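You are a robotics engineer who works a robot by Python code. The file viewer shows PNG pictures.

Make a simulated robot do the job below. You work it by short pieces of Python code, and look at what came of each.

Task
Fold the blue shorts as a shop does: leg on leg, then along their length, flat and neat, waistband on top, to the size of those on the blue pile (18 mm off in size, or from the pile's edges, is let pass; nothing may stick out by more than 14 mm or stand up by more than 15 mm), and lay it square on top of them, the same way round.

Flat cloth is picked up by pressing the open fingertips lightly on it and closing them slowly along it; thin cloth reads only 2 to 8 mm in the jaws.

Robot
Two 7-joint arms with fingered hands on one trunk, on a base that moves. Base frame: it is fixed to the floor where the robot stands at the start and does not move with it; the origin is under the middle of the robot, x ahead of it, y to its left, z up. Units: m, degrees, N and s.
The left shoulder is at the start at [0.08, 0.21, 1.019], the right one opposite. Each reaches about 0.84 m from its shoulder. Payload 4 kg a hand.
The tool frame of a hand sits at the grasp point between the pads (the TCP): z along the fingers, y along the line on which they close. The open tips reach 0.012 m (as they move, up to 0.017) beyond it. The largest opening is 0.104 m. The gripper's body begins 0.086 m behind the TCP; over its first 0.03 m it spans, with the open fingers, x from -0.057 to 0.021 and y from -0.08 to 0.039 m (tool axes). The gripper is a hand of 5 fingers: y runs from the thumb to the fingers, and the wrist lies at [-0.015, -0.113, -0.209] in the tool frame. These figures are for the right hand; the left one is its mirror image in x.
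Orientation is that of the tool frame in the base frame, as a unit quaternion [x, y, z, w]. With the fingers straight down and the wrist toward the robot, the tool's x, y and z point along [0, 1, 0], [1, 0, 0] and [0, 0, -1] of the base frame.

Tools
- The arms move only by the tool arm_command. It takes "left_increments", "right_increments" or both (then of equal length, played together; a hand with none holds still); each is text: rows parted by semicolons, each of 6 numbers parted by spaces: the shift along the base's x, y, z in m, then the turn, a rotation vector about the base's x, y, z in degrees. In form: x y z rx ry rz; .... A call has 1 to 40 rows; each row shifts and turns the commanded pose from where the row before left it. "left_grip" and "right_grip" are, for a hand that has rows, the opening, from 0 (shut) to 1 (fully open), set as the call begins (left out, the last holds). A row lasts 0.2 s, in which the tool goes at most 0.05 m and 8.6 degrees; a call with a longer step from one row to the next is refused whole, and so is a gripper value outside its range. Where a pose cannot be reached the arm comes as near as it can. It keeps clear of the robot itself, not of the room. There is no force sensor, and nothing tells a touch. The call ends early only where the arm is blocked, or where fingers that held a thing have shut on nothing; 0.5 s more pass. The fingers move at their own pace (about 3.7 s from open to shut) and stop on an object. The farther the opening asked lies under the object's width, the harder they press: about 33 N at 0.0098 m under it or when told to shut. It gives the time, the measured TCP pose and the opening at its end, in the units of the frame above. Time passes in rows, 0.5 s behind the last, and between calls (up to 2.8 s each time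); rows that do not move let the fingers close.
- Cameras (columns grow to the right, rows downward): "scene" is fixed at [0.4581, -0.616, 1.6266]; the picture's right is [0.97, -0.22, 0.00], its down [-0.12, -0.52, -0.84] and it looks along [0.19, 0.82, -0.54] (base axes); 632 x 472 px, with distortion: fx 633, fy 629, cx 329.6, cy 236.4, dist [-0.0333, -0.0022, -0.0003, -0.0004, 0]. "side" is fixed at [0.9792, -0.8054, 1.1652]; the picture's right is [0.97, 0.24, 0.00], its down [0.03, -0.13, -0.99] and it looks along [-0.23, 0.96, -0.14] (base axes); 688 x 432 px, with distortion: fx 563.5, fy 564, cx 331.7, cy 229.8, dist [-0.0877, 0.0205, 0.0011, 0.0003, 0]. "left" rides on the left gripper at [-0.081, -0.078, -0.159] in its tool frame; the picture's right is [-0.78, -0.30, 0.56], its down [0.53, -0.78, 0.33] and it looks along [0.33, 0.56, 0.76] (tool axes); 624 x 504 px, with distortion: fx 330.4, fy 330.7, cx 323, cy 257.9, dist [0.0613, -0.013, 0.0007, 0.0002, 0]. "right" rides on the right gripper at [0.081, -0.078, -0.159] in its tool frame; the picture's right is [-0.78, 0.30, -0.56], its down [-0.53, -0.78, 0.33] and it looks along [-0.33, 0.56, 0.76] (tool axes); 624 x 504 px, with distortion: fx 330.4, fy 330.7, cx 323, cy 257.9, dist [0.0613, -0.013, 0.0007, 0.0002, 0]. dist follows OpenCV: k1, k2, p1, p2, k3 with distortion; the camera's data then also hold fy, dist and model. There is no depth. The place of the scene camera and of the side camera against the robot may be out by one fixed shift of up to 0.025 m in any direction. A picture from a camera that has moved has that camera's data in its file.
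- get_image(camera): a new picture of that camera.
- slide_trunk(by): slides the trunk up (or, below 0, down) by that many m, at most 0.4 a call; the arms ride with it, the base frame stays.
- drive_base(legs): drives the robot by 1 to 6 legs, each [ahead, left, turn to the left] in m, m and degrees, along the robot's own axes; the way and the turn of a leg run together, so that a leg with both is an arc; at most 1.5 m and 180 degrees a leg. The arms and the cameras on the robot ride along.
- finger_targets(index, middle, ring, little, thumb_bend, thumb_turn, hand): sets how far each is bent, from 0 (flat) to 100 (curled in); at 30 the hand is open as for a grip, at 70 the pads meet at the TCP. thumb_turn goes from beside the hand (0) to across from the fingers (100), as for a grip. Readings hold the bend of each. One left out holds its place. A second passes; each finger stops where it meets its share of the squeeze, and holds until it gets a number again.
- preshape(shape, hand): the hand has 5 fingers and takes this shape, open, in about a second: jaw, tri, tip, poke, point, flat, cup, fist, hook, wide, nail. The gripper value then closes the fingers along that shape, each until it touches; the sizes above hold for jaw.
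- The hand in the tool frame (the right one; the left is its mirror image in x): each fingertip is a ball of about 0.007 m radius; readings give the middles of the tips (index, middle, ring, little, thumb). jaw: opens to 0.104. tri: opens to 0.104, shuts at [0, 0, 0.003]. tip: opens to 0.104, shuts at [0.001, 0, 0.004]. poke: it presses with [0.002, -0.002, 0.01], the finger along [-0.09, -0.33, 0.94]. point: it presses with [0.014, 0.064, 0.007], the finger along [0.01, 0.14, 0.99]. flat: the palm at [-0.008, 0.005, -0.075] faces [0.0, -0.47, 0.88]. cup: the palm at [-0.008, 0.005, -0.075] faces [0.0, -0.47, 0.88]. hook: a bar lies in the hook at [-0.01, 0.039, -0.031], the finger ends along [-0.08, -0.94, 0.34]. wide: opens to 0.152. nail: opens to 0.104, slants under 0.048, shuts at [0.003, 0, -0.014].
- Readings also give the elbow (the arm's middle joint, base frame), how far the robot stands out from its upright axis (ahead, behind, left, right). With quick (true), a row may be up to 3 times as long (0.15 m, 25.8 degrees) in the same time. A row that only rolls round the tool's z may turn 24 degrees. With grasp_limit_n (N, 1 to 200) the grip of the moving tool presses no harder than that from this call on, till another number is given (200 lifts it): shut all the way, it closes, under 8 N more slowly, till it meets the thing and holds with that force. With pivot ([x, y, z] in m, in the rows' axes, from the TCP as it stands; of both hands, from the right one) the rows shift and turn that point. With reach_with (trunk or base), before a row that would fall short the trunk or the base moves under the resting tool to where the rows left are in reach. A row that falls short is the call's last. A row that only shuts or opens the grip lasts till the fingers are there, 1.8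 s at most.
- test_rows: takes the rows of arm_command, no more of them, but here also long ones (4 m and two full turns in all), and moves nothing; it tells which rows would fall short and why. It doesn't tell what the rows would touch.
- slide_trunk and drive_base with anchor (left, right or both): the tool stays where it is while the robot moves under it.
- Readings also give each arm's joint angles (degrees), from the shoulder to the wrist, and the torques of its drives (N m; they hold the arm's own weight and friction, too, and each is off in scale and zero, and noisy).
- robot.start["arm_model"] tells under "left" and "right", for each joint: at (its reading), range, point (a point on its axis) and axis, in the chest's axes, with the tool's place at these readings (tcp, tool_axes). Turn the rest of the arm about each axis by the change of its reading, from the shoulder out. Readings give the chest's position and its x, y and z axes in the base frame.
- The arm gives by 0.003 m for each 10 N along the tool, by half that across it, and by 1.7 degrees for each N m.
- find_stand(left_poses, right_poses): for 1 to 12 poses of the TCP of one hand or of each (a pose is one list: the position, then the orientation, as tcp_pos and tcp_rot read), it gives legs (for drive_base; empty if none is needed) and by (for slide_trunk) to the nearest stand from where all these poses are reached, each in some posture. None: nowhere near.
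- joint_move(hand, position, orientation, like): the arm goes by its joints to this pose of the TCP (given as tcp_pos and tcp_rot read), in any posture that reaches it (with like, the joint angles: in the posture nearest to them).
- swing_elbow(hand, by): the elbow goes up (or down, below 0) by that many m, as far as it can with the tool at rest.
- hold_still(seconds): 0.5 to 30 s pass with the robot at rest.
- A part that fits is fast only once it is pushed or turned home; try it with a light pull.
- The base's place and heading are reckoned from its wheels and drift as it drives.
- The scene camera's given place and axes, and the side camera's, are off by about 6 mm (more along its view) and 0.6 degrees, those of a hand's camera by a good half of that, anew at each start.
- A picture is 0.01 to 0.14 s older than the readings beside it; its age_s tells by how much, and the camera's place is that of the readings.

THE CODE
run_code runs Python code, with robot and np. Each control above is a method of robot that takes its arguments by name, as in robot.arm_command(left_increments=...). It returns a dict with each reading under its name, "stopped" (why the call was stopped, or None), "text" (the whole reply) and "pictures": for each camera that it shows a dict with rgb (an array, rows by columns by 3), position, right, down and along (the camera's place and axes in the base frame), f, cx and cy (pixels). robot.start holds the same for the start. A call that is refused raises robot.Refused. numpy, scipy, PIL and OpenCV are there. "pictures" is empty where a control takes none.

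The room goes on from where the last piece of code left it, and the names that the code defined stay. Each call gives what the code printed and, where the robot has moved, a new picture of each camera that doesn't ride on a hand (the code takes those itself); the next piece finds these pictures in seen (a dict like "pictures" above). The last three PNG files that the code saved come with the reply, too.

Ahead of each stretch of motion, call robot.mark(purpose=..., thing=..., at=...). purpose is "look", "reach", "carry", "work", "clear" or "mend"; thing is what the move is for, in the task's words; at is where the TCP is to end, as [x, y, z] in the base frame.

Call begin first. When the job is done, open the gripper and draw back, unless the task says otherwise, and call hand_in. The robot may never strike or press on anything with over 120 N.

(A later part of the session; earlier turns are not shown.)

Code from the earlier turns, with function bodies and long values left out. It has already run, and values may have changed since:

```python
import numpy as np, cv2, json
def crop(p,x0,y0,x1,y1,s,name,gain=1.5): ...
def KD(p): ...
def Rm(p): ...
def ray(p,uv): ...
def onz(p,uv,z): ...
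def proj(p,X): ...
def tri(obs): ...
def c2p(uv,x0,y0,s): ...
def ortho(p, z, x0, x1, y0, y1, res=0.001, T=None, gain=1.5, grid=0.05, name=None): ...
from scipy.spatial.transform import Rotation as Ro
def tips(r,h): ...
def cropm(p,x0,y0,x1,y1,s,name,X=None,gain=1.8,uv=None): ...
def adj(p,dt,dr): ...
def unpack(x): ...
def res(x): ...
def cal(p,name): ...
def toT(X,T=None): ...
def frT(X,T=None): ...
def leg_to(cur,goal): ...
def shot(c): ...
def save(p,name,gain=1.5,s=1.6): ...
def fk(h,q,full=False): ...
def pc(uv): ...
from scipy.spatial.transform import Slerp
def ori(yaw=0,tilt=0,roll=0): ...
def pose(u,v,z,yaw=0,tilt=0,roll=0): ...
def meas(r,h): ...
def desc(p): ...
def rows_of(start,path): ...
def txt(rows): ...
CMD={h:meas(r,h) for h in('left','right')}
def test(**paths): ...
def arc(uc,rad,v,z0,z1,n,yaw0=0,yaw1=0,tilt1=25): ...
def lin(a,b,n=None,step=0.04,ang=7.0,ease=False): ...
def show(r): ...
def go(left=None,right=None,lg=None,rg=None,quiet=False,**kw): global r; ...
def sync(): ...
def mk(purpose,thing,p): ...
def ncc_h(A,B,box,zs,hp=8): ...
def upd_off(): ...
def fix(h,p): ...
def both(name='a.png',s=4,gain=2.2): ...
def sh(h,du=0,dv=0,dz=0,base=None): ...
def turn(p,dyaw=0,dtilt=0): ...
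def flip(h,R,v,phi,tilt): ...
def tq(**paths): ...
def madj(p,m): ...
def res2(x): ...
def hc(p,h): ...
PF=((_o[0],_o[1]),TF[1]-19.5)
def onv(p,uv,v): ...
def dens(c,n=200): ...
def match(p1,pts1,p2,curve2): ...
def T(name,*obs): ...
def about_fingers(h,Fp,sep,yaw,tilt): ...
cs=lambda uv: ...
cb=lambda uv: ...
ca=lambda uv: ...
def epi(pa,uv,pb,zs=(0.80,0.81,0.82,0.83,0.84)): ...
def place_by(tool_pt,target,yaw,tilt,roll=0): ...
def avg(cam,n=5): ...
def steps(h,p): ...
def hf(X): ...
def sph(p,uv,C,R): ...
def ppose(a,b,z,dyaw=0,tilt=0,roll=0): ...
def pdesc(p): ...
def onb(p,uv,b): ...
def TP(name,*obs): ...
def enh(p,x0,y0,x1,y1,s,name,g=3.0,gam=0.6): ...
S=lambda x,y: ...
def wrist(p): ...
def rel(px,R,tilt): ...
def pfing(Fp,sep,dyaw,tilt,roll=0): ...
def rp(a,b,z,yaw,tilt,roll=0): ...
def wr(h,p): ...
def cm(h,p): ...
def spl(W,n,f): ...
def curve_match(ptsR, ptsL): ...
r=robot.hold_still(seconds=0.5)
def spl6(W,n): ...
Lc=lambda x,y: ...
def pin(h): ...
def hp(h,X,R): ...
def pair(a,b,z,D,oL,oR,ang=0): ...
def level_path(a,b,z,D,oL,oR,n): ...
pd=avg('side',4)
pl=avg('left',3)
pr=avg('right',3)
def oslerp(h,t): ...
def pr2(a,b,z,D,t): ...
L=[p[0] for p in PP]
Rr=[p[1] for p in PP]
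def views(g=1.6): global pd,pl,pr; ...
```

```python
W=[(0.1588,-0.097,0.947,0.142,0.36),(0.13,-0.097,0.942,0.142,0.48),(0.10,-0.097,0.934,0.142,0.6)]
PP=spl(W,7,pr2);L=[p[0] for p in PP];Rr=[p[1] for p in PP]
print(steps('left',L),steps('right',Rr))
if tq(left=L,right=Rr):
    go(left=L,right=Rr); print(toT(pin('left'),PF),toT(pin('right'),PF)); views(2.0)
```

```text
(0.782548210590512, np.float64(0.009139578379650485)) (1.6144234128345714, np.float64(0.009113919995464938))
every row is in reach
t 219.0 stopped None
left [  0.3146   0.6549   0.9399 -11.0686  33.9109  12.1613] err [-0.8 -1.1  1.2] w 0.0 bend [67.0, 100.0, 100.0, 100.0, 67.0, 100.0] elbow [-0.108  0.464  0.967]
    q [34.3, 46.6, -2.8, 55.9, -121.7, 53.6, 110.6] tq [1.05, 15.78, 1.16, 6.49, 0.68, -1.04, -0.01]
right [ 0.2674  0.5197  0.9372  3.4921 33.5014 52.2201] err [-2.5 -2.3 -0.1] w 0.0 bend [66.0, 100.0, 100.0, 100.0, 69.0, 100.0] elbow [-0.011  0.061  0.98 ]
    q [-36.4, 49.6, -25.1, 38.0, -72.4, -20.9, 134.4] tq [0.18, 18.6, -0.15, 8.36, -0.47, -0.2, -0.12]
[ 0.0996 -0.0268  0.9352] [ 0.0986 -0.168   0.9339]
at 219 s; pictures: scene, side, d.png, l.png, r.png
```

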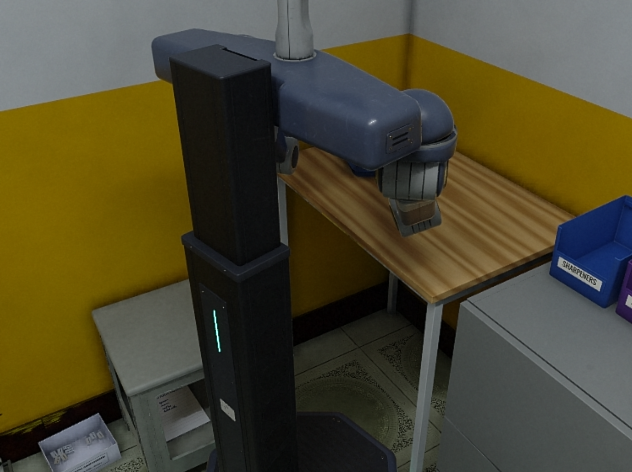

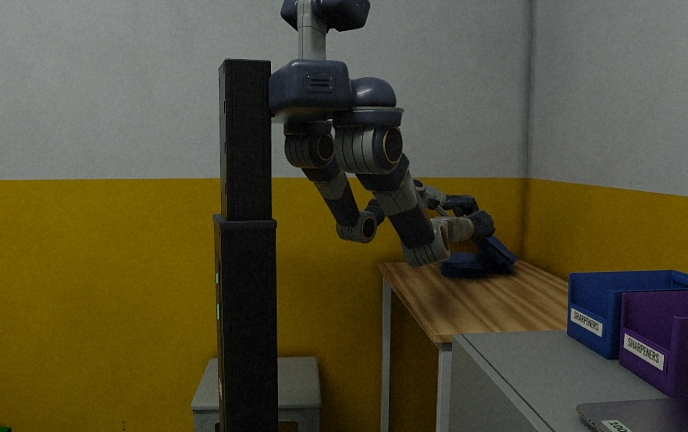

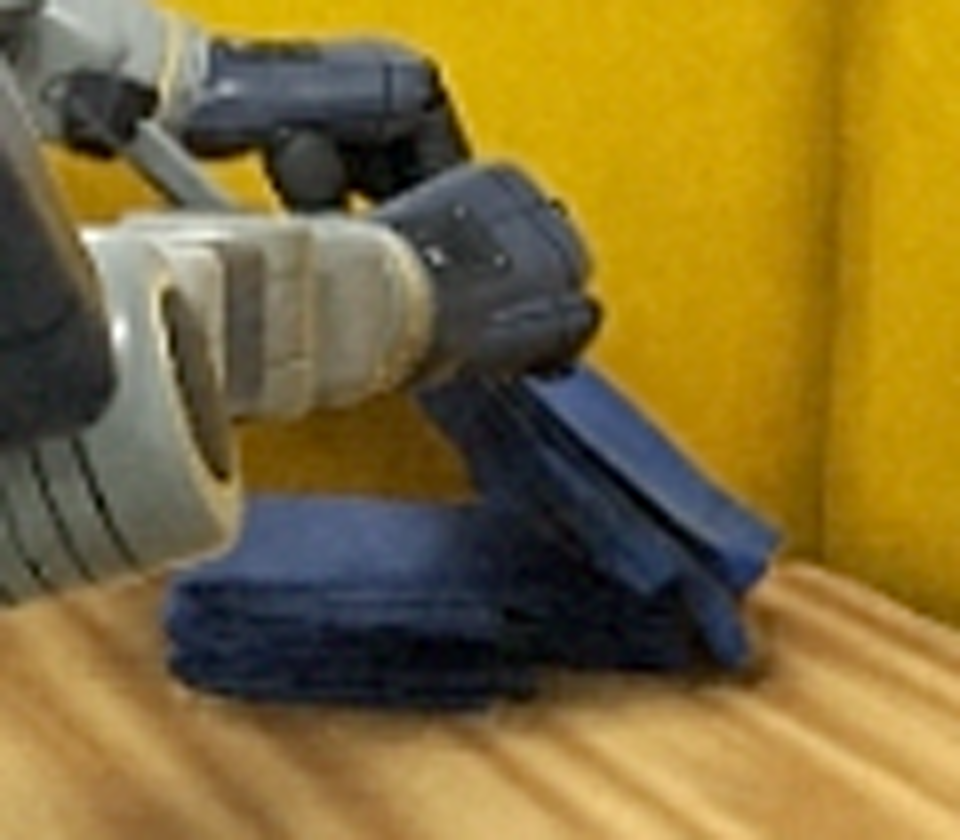

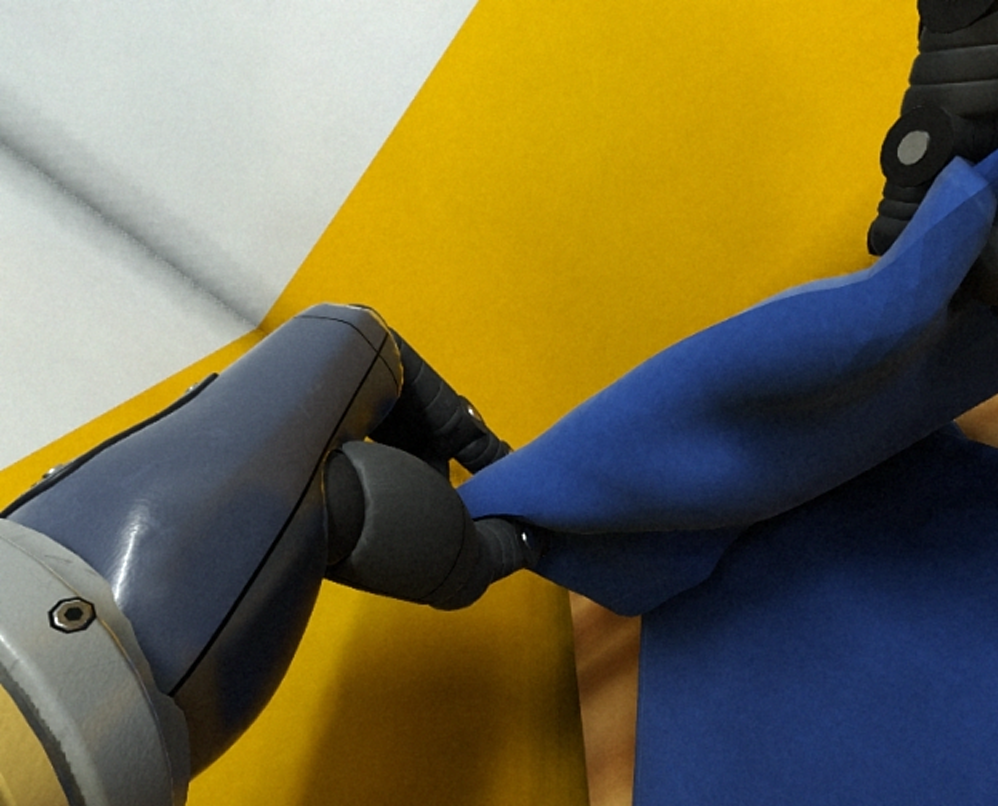

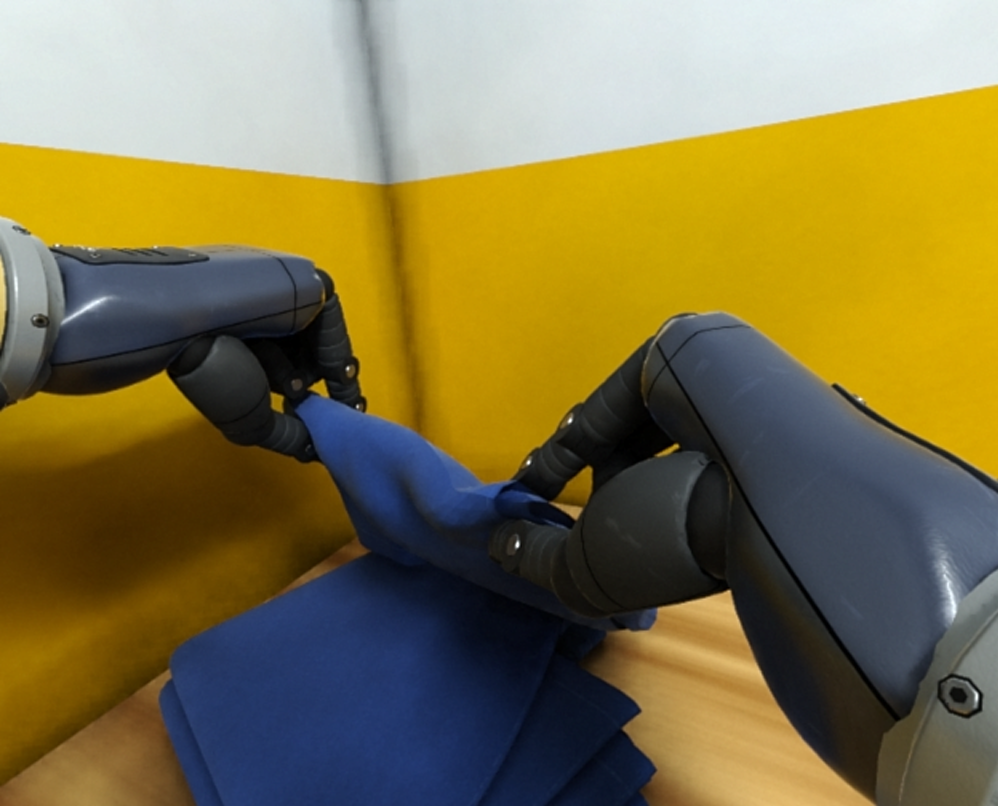

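```python
W=[(0.10,-0.097,0.934,0.142,0.6),(0.075,-0.097,0.918,0.142,0.73),(0.055,-0.097,0.897,0.142,0.86),(0.040,-0.097,0.876,0.142,0.95)]
PP=spl(W,10,pr2);L=[p[0] for p in PP];Rr=[p[1] for p in PP]
print(steps('left',L),steps('right',Rr))
if tq(left=L,right=Rr):
    go(left=L,right=Rr); print(toT(pin('left'),PF),toT(pin('right'),PF)); views(2.0)
```

```text
(0.8617505726680129, np.float64(0.009180150311929987)) (1.7778205632711168, np.float64(0.009142457989202882))
every row is in reach
t 221.4 stopped None
left [  0.2578   0.6752   0.8819 -10.3699  40.6458  13.7219] err [-0.2 -0.8  1.1] w 0.0 bend [67.0, 100.0, 100.0, 100.0, 67.0, 100.0] elbow [-0.147  0.439  0.933]
    q [38.9, 35.9, 2.5, 56.8, -107.3, 53.7, 91.0] tq [1.32, 13.88, 1.01, 7.02, 0.84, -0.8, -0.03]
right [ 0.2105  0.5409  0.8801 17.7262 41.3471 37.4387] err [-2.4 -1.9  0.3] w 0.0 bend [66.0, 100.0, 100.0, 100.0, 69.0, 100.0] elbow [-0.022  0.068  0.977]
    q [-40.5, 48.4, -33.4, 31.9, -84.8, -24.7, 140.8] tq [-0.57, 18.11, 0.5, 7.57, -0.4, -0.41, -0.11]
[ 0.0398 -0.0264  0.8771] [ 0.0384 -0.1676  0.876 ]
at 221 s; pictures: scene, side, d.png, l.png, r.png
```

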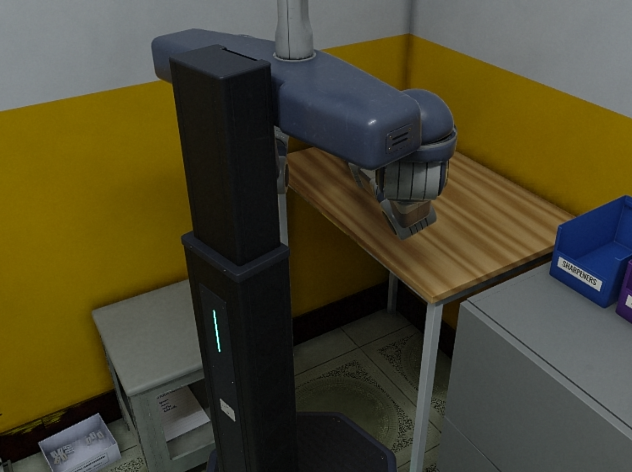

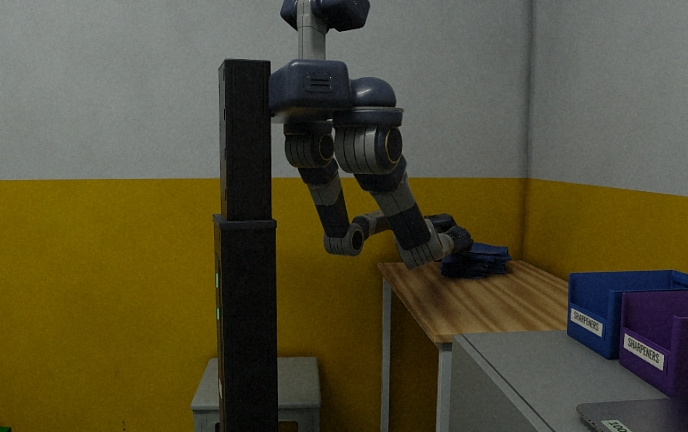

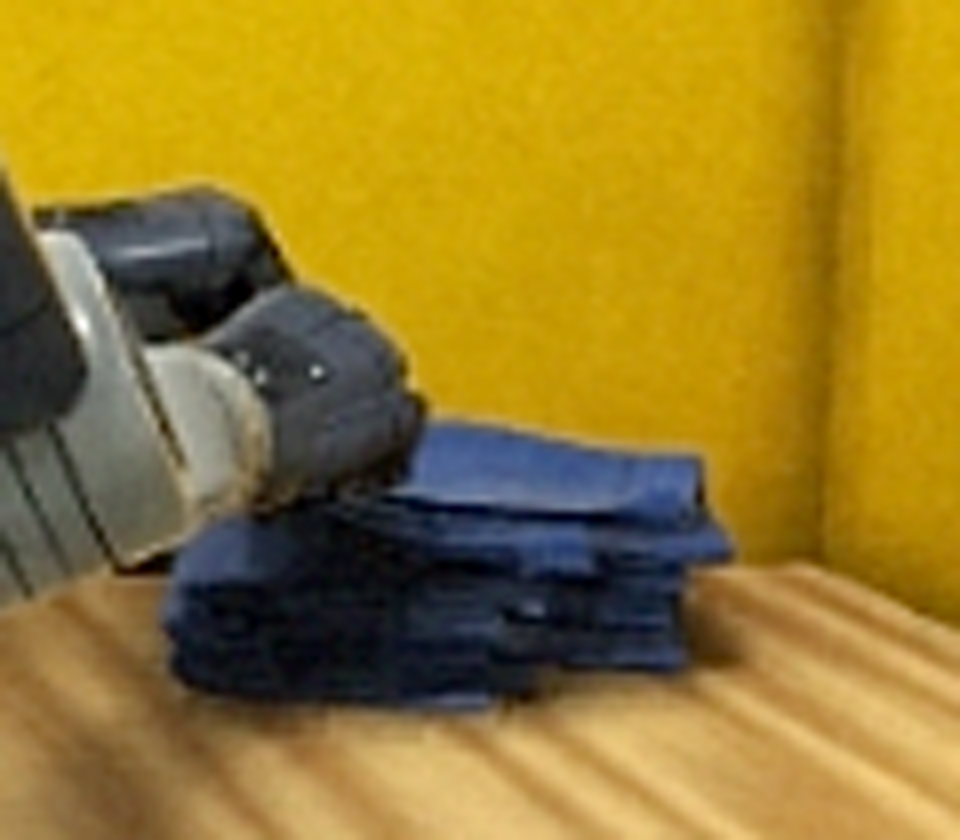

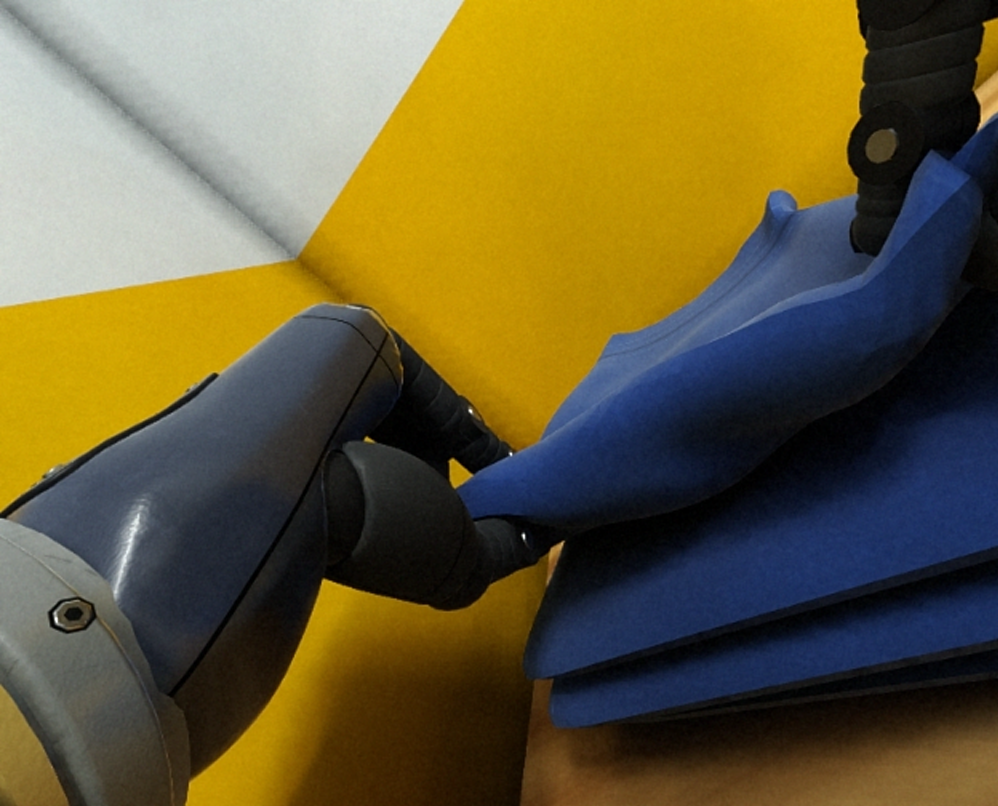

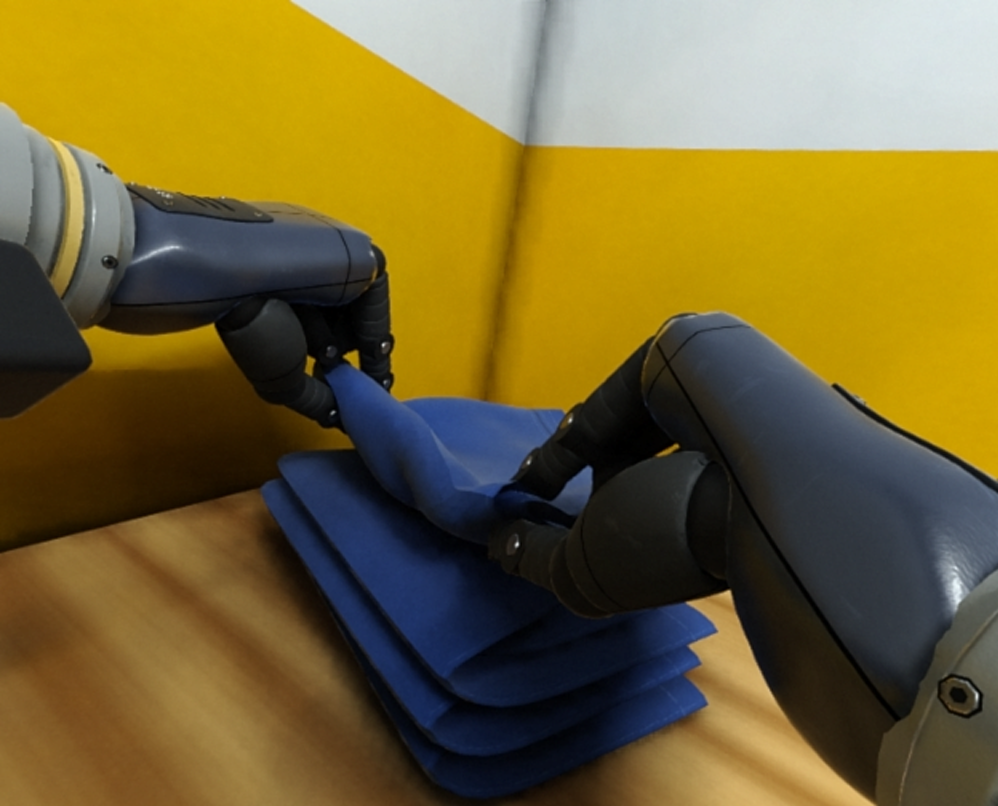

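```python
enh(pl,280,80,624,400,3,'l.png',2.4,0.8); enh(pr,160,200,460,460,3.5,'r.png',2.4,0.8)
for nm,uv,b in(('inner waist',(735,556),-0.131),('top waist',(700,520),-0.128),('top crest',(700,458),-0.12),('hem',(592,572),-0.2),('pile far',(685,580),-0.127),('pile hem',(497,618),-0.211)):
    q=np.array(c2p(uv,420,190,8))+[3.3,2.4]; print(nm,onb(pd,q,b))
```

```text
inner waist [ 0.2129 -0.131   0.8492]
top waist [ 0.1994 -0.128   0.862 ]
top crest [ 0.1986 -0.12    0.8847]
hem [ 0.1578 -0.2     0.8531]
pile far [ 0.1951 -0.127   0.8381]
pile hem [ 0.1242 -0.211   0.836 ]
at 221 s; pictures: l.png, r.png
```

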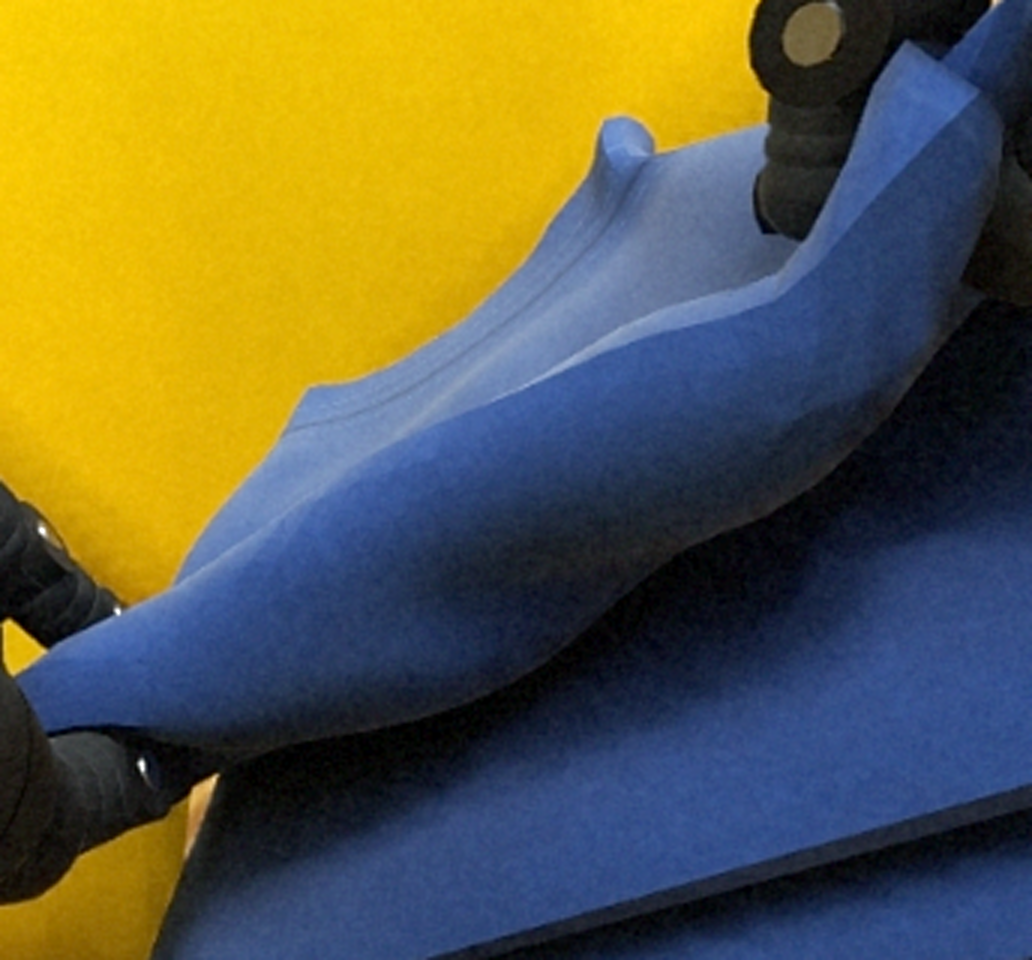

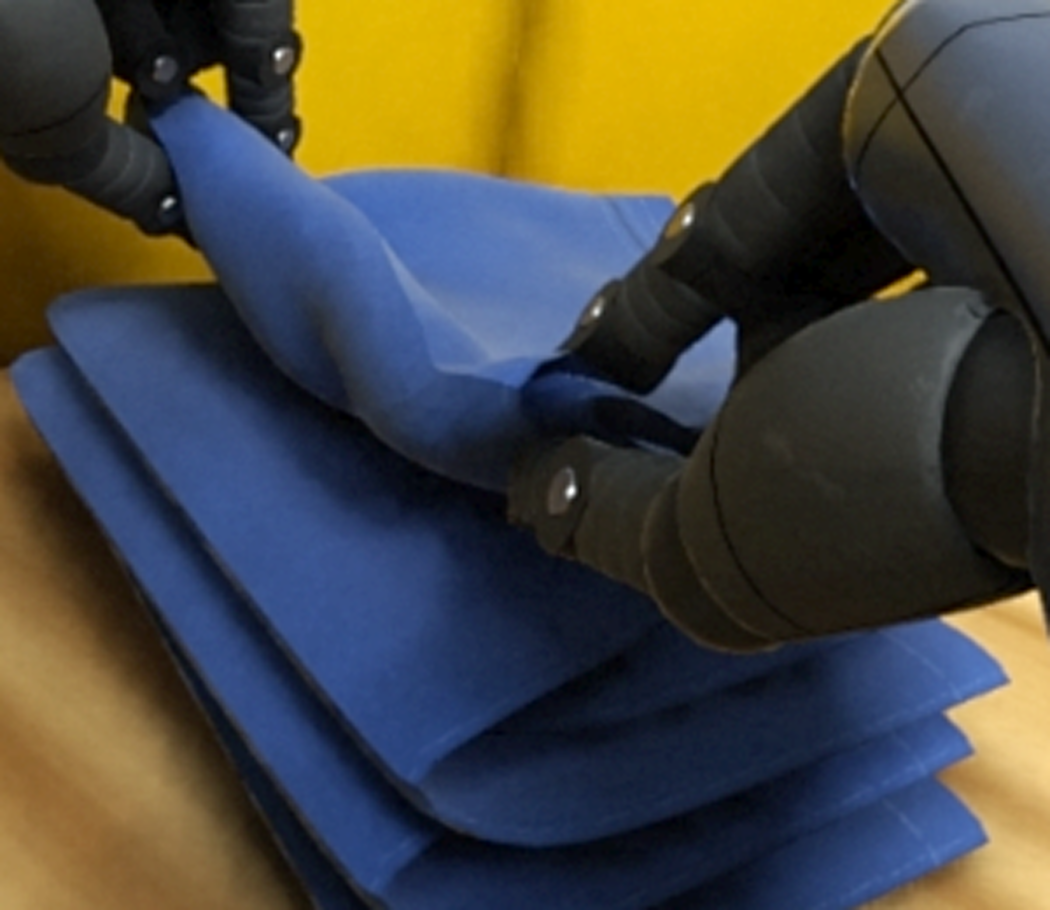

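```python
TP('WC',(pl,c2p((306,388),280,80,3)),(pr,c2p((672,198),160,200,3.5)))
TP('WCseam',(pl,c2p((282,432),280,80,3)),(pr,c2p((606,197),160,200,3.5)))
TP('foldkink',(pl,c2p((778,290),280,80,3)),(pr,c2p((440,372),160,200,3.5)))
TP('FO',(pl,c2p((978,92),280,80,3)),(pr,c2p((522,388),160,200,3.5)))
TP('FOtop',(pl,c2p((908,42),280,80,3)),(pr,c2p((560,353),160,200,3.5)))
print(onb(pr,c2p((150,122),160,200,3.5),-0.004), onb(pr,c2p((195,95),160,200,3.5),-0.004))
print(onz(pr,c2p((50,312),160,200,3.5),0.841))
```

```text
WC [ 0.205  -0.0183  0.8713] [0.0009 0.0009]
WCseam [ 0.1743 -0.0176  0.8721] [0.0009 0.0009]
foldkink [ 0.0207 -0.1533  0.8847] [0.0006 0.0006]
FO [ 0.0223 -0.1729  0.8897] [0.0001 0.0001]
FOtop [ 0.0295 -0.1721  0.8946] [0.0003 0.0003]
[ 0.0238 -0.004   0.8903] [ 0.0349 -0.004   0.8979]
[[0.9039 1.08   0.841 ]]
at 221 s; pictures: none, as the robot has not moved
```

```python
W=[(0.040,-0.097,0.876,0.142,0.95),(0.031,-0.0965,0.868,0.143,0.98),(0.0235,-0.096,0.862,0.144,1.0)]
PP=spl(W,5,pr2);L=[p[0] for p in PP];Rr=[p[1] for p in PP]
if tq(left=L,right=Rr):
    go(left=L,right=Rr); print(toT(pin('left'),PF),toT(pin('right'),PF)); views(2.0)
    for h in('left','right'): print(h,np.round([toT(x,PF) for x in tips(r,h)[[0,4]]],4))
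```

```text
every row is in reach
t 222.7 stopped None
left [  0.243    0.6821   0.8683 -10.2685  41.8371  14.0914] err [-0.1 -1.3  1.5] w 0.0 bend [67.0, 100.0, 100.0, 100.0, 67.0, 100.0] elbow [-0.154  0.436  0.93 ]
    q [40.3, 34.5, 3.8, 55.4, -104.2, 54.9, 86.1] tq [2.13, 13.38, 1.52, 6.56, 0.88, -1.04, -0.17]
right [ 0.1954  0.5463  0.8664 19.9719 42.0336 35.3309] err [-2.  -2.1  0.5] w 0.0 bend [66.0, 100.0, 100.0, 100.0, 69.0, 100.0] elbow [-0.027  0.072  0.977]
    q [-42.3, 48.6, -35.2, 29.4, -86.8, -26.3, 143.3] tq [-0.5, 17.62, 0.42, 6.21, -0.45, -0.41, -0.15]
[ 0.0236 -0.0248  0.8635] [ 0.0224 -0.1677  0.8622]
left [[ 0.0309 -0.0243  0.8687]
 [ 0.0163 -0.0254  0.8584]]
right [[ 0.0267 -0.163   0.868 ]
 [ 0.0181 -0.1724  0.8565]]
at 223 s; pictures: scene, side, d.png, l.png, r.png
```

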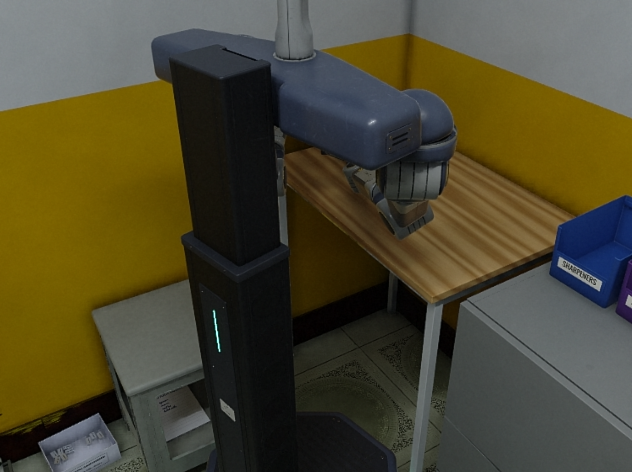

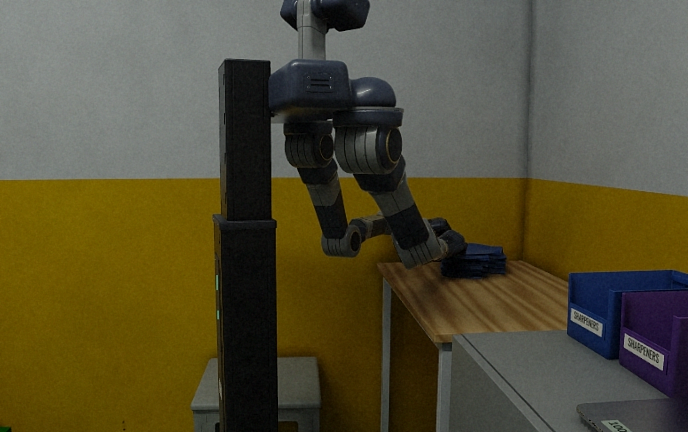

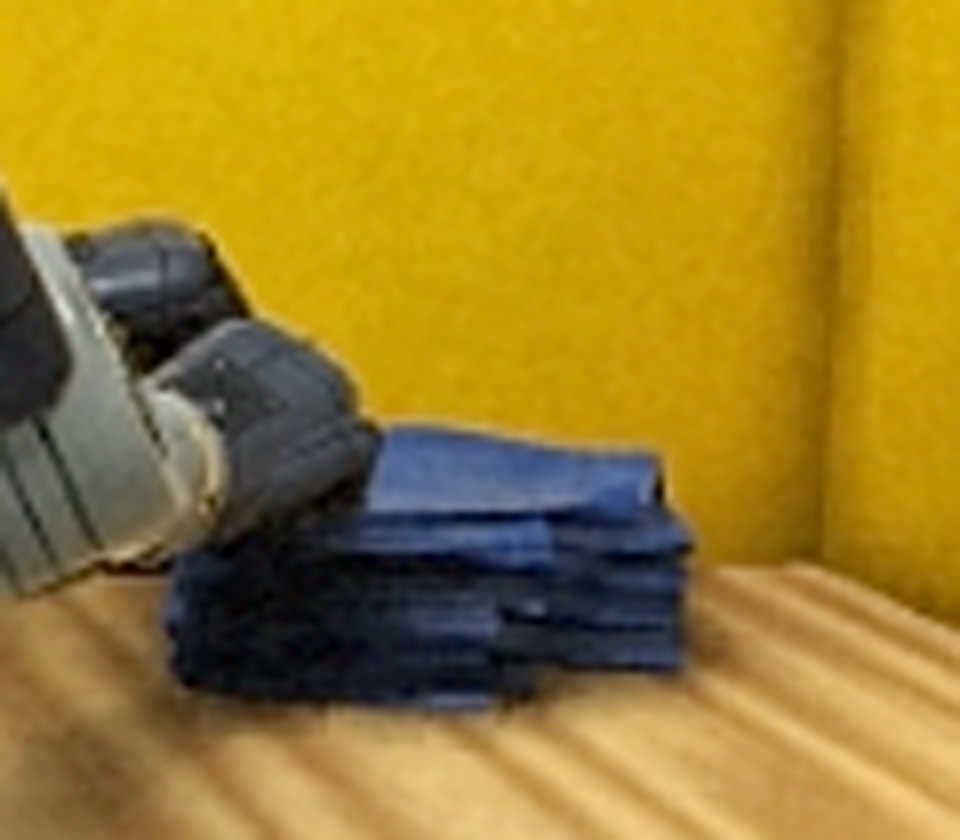

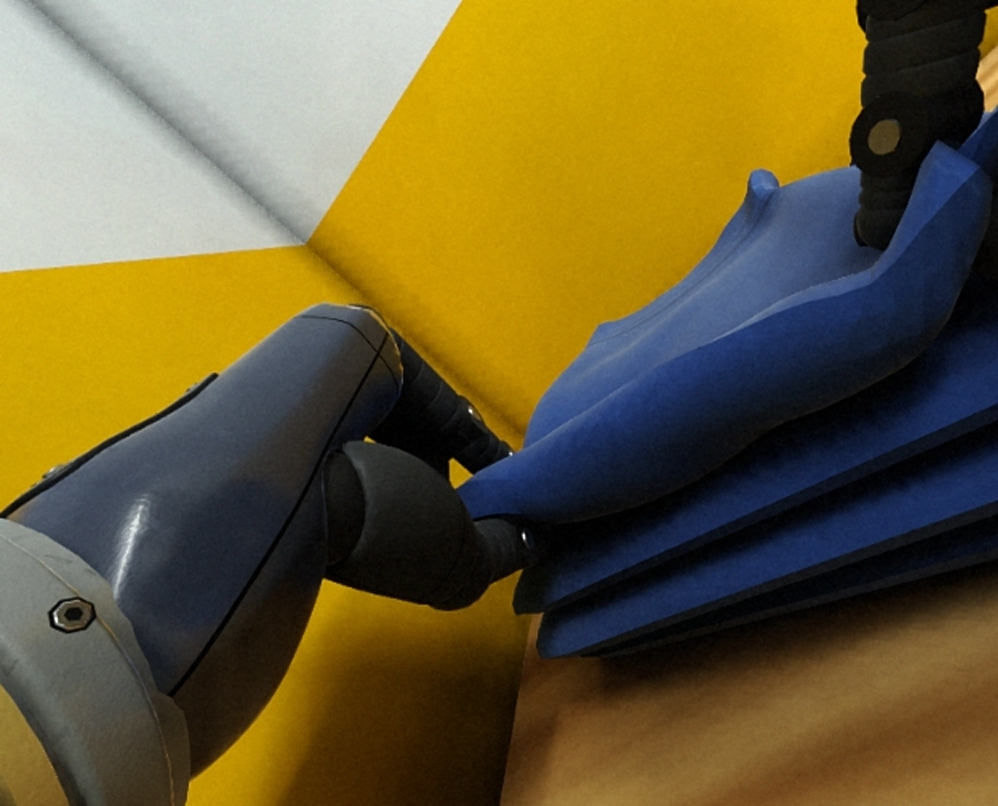

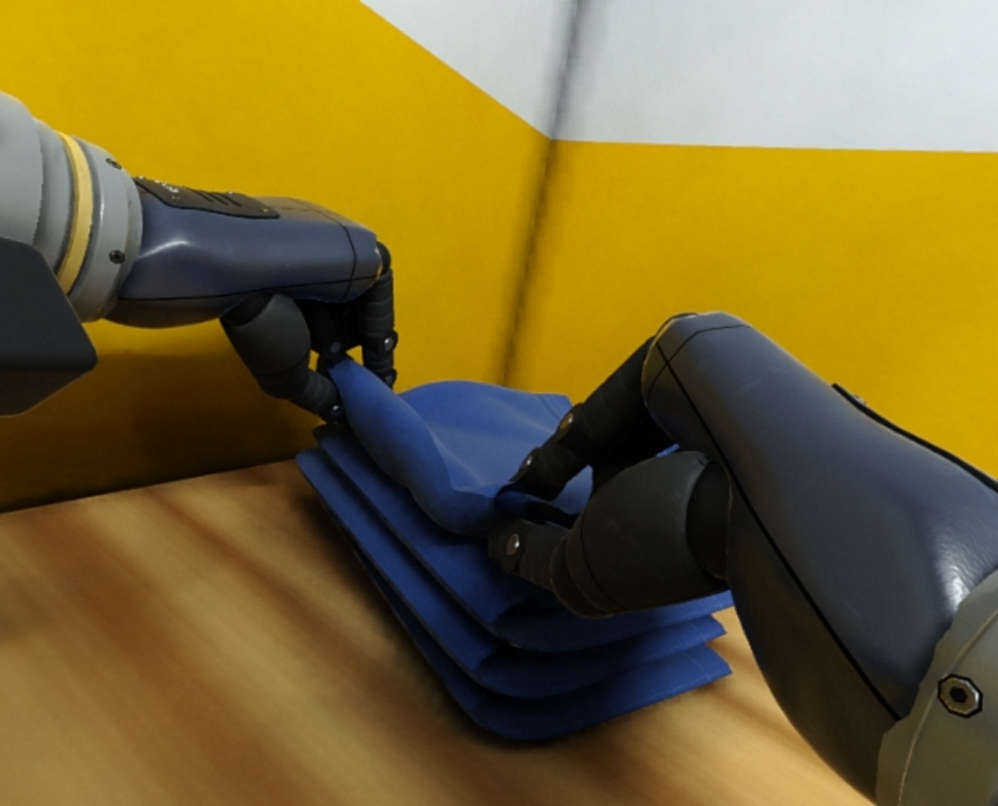

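```python
def pv(da,db,dz=0): return np.array(frT([da,db,dz],PF))-np.array(frT([0,0,0],PF))
def relpath(h,dirab,n=10):
    P,Rq=CMD[h]; y=Rq.apply([0,1,0]); out=[]
    for k in range(1,n+1):
        dl=min(0.042,0.0056*k); s=0.045*max(0,(k-2)/(n-2))**1.3
        out.append((P+y*dl/2+pv(dirab[0]*s,dirab[1]*s,0),Rq))
    return out
L=relpath('left',(-1,0)); Rr=relpath('right',(-0.7,-0.7))
VL=ppose(0.035,-0.035,0.957,26,12); VR=rp(0.02,-0.225,0.945,32,35,15)
L+=lin(L[-1],(L[-1][0]+pv(0,0,0.04),Slerp([0,1],Ro.concatenate([L[-1][1],VL[1]]))(0.3)),3); L+=lin(L[-1],VL,6,ease=True)
Rr+=lin(Rr[-1],(Rr[-1][0]+pv(0,0,0.035),Slerp([0,1],Ro.concatenate([Rr[-1][1],VR[1]]))(0.3)),3); Rr+=lin(Rr[-1],VR,6,ease=True)
print(steps('left',L),steps('right',Rr))
for i in(9,12,18): print(np.round(cm('left',L[i]),3),np.round(cm('right',Rr[i]),3),np.round(wr('left',L[i]),3),np.round(wr('right',Rr[i]),3))
ok=tq(left=L,right=Rr)
```

```text
(4.735880574052762, np.float64(0.01333333333333342)) (2.394123012212385, np.float64(0.011666666666666714))
[0.05  0.606 0.929] [0.015 0.451 0.959] [-0.009  0.699  0.959] [0.036 0.344 0.925]
[0.065 0.602 1.   ] [0.014 0.459 1.001] [0.006 0.694 1.033] [0.035 0.35  0.977]
[0.151 0.577 1.096] [0.014 0.44  1.043] [0.096 0.667 1.138] [0.034 0.328 1.042]
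every row is in reach
at 223 s; pictures: scene, side
```

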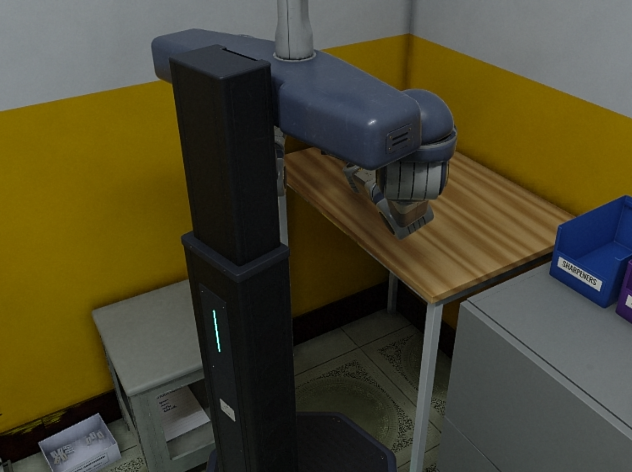

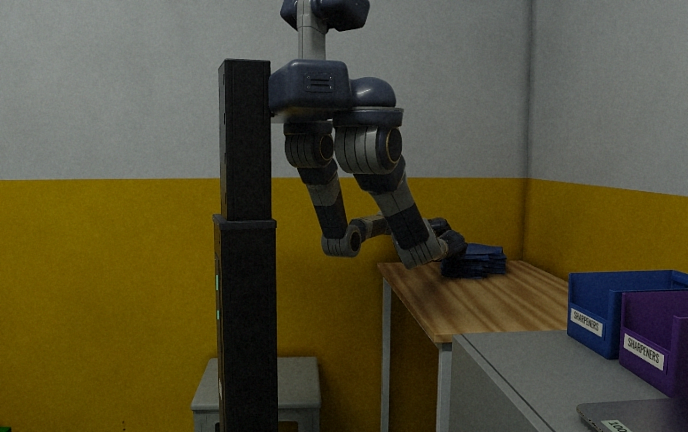

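```python
mk('clear','blue shorts',VL)
go(left=L,right=Rr,lg=0.44,rg=0.44)
views(2.0)
```

```text
t 227.6 stopped None
left [ 0.2502  0.6691  0.958   6.459  12.036  -0.0974] err [-0.1 -0.7  1. ] w 0.048 bend [52.0, 93.0, 95.0, 96.0, 51.0, 100.0] elbow [-0.102  0.49   0.993]
    q [37.3, 53.0, -7.0, 63.1, -146.3, 74.6, 146.7] tq [0.49, 14.4, 1.15, 5.67, 0.51, -0.89, 0.0]
right [ 0.1718  0.4952  0.9465 32.0909 35.2371 14.8455] err [-0.9 -0.6  1.5] w 0.0473 bend [52.0, 93.0, 95.0, 96.0, 51.0, 100.0] elbow [-0.03   0.044  0.957]
    q [-37.6, 42.7, -29.0, 65.3, -28.2, -43.5, 61.4] tq [-0.47, 17.24, 1.23, 7.14, -0.41, 0.51, -0.14]
at 228 s; pictures: scene, side, d.png, l.png, r.png
```

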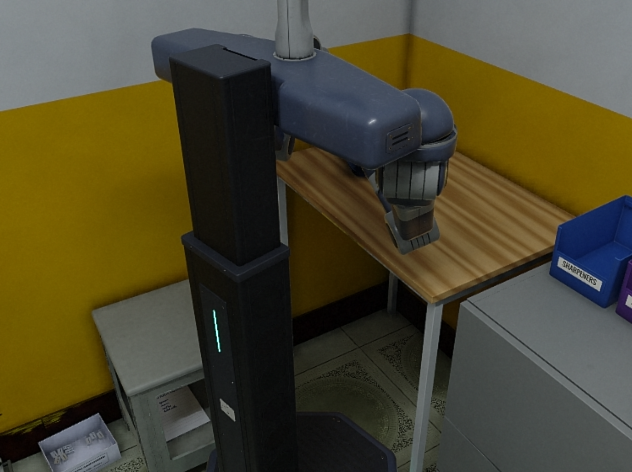

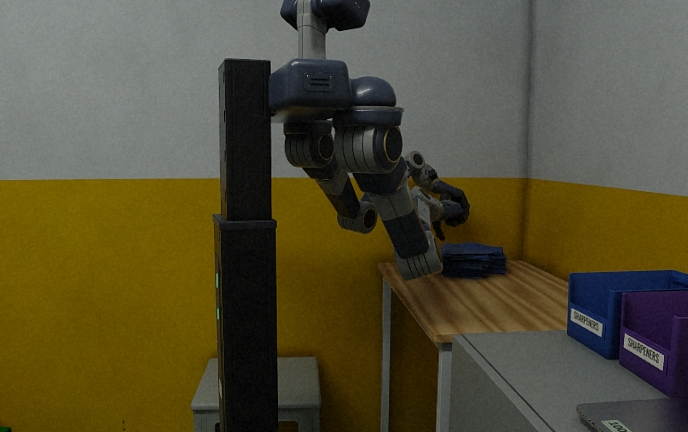

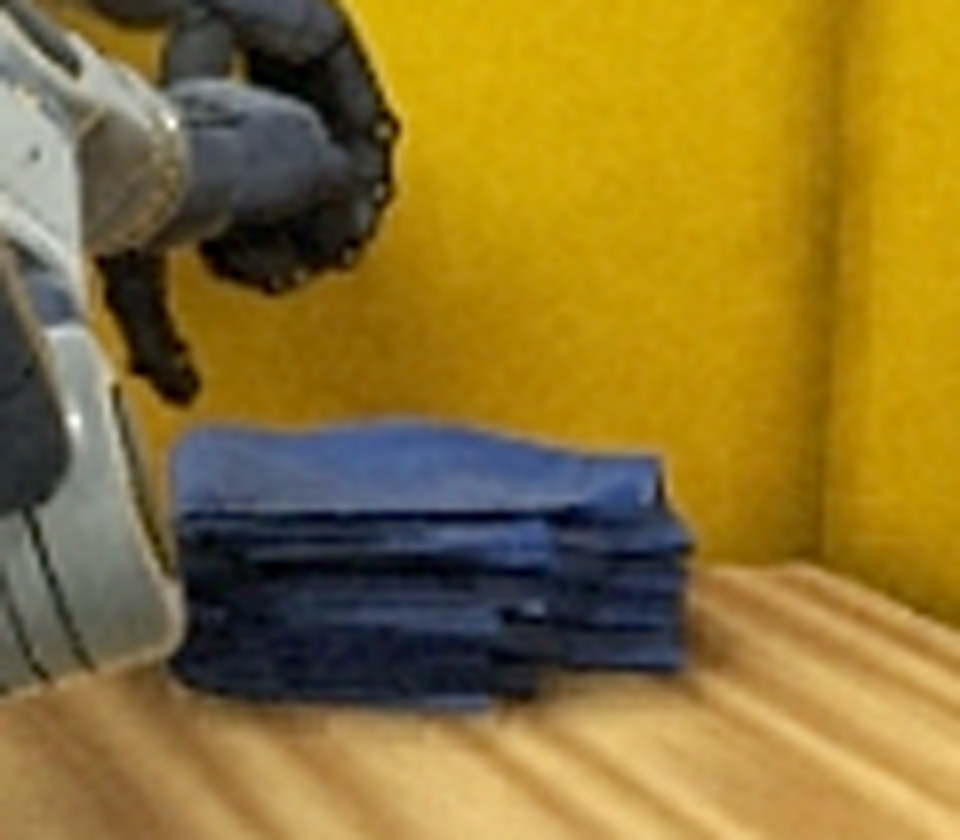

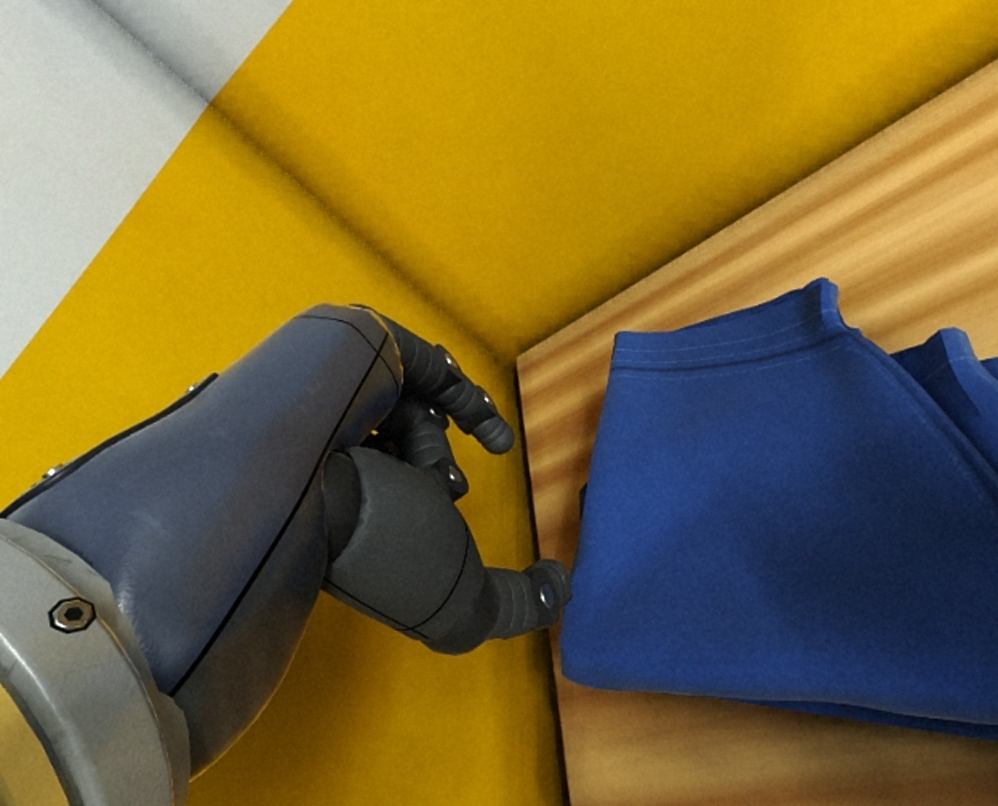

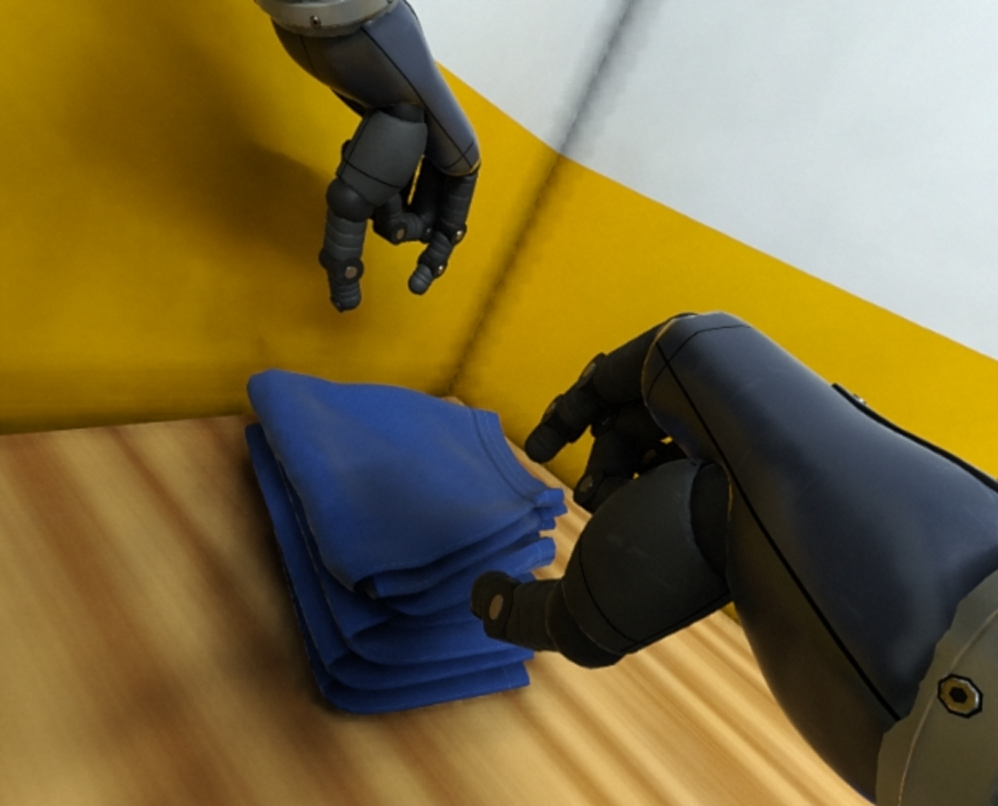

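```python
pl=avg('left',6);pr=avg('right',6);pd=avg('side',8)
enh(pl,330,150,624,480,3.3,'l.png',2.6,0.8); enh(pr,140,215,370,460,4.4,'r.png',2.6,0.8); enh(pd,435,232,515,285,13,'d.png',2.6,0.8)
print(toT(pl['position'],PF),toT(pr['position'],PF),toT(pd['position'],PF))
```

```text
[-0.0327 -0.1581  1.0985] [-0.1176 -0.3307  1.0437] [ 0.1042 -1.8991  1.1758]
at 228 s; pictures: l.png, r.png, d.png
```

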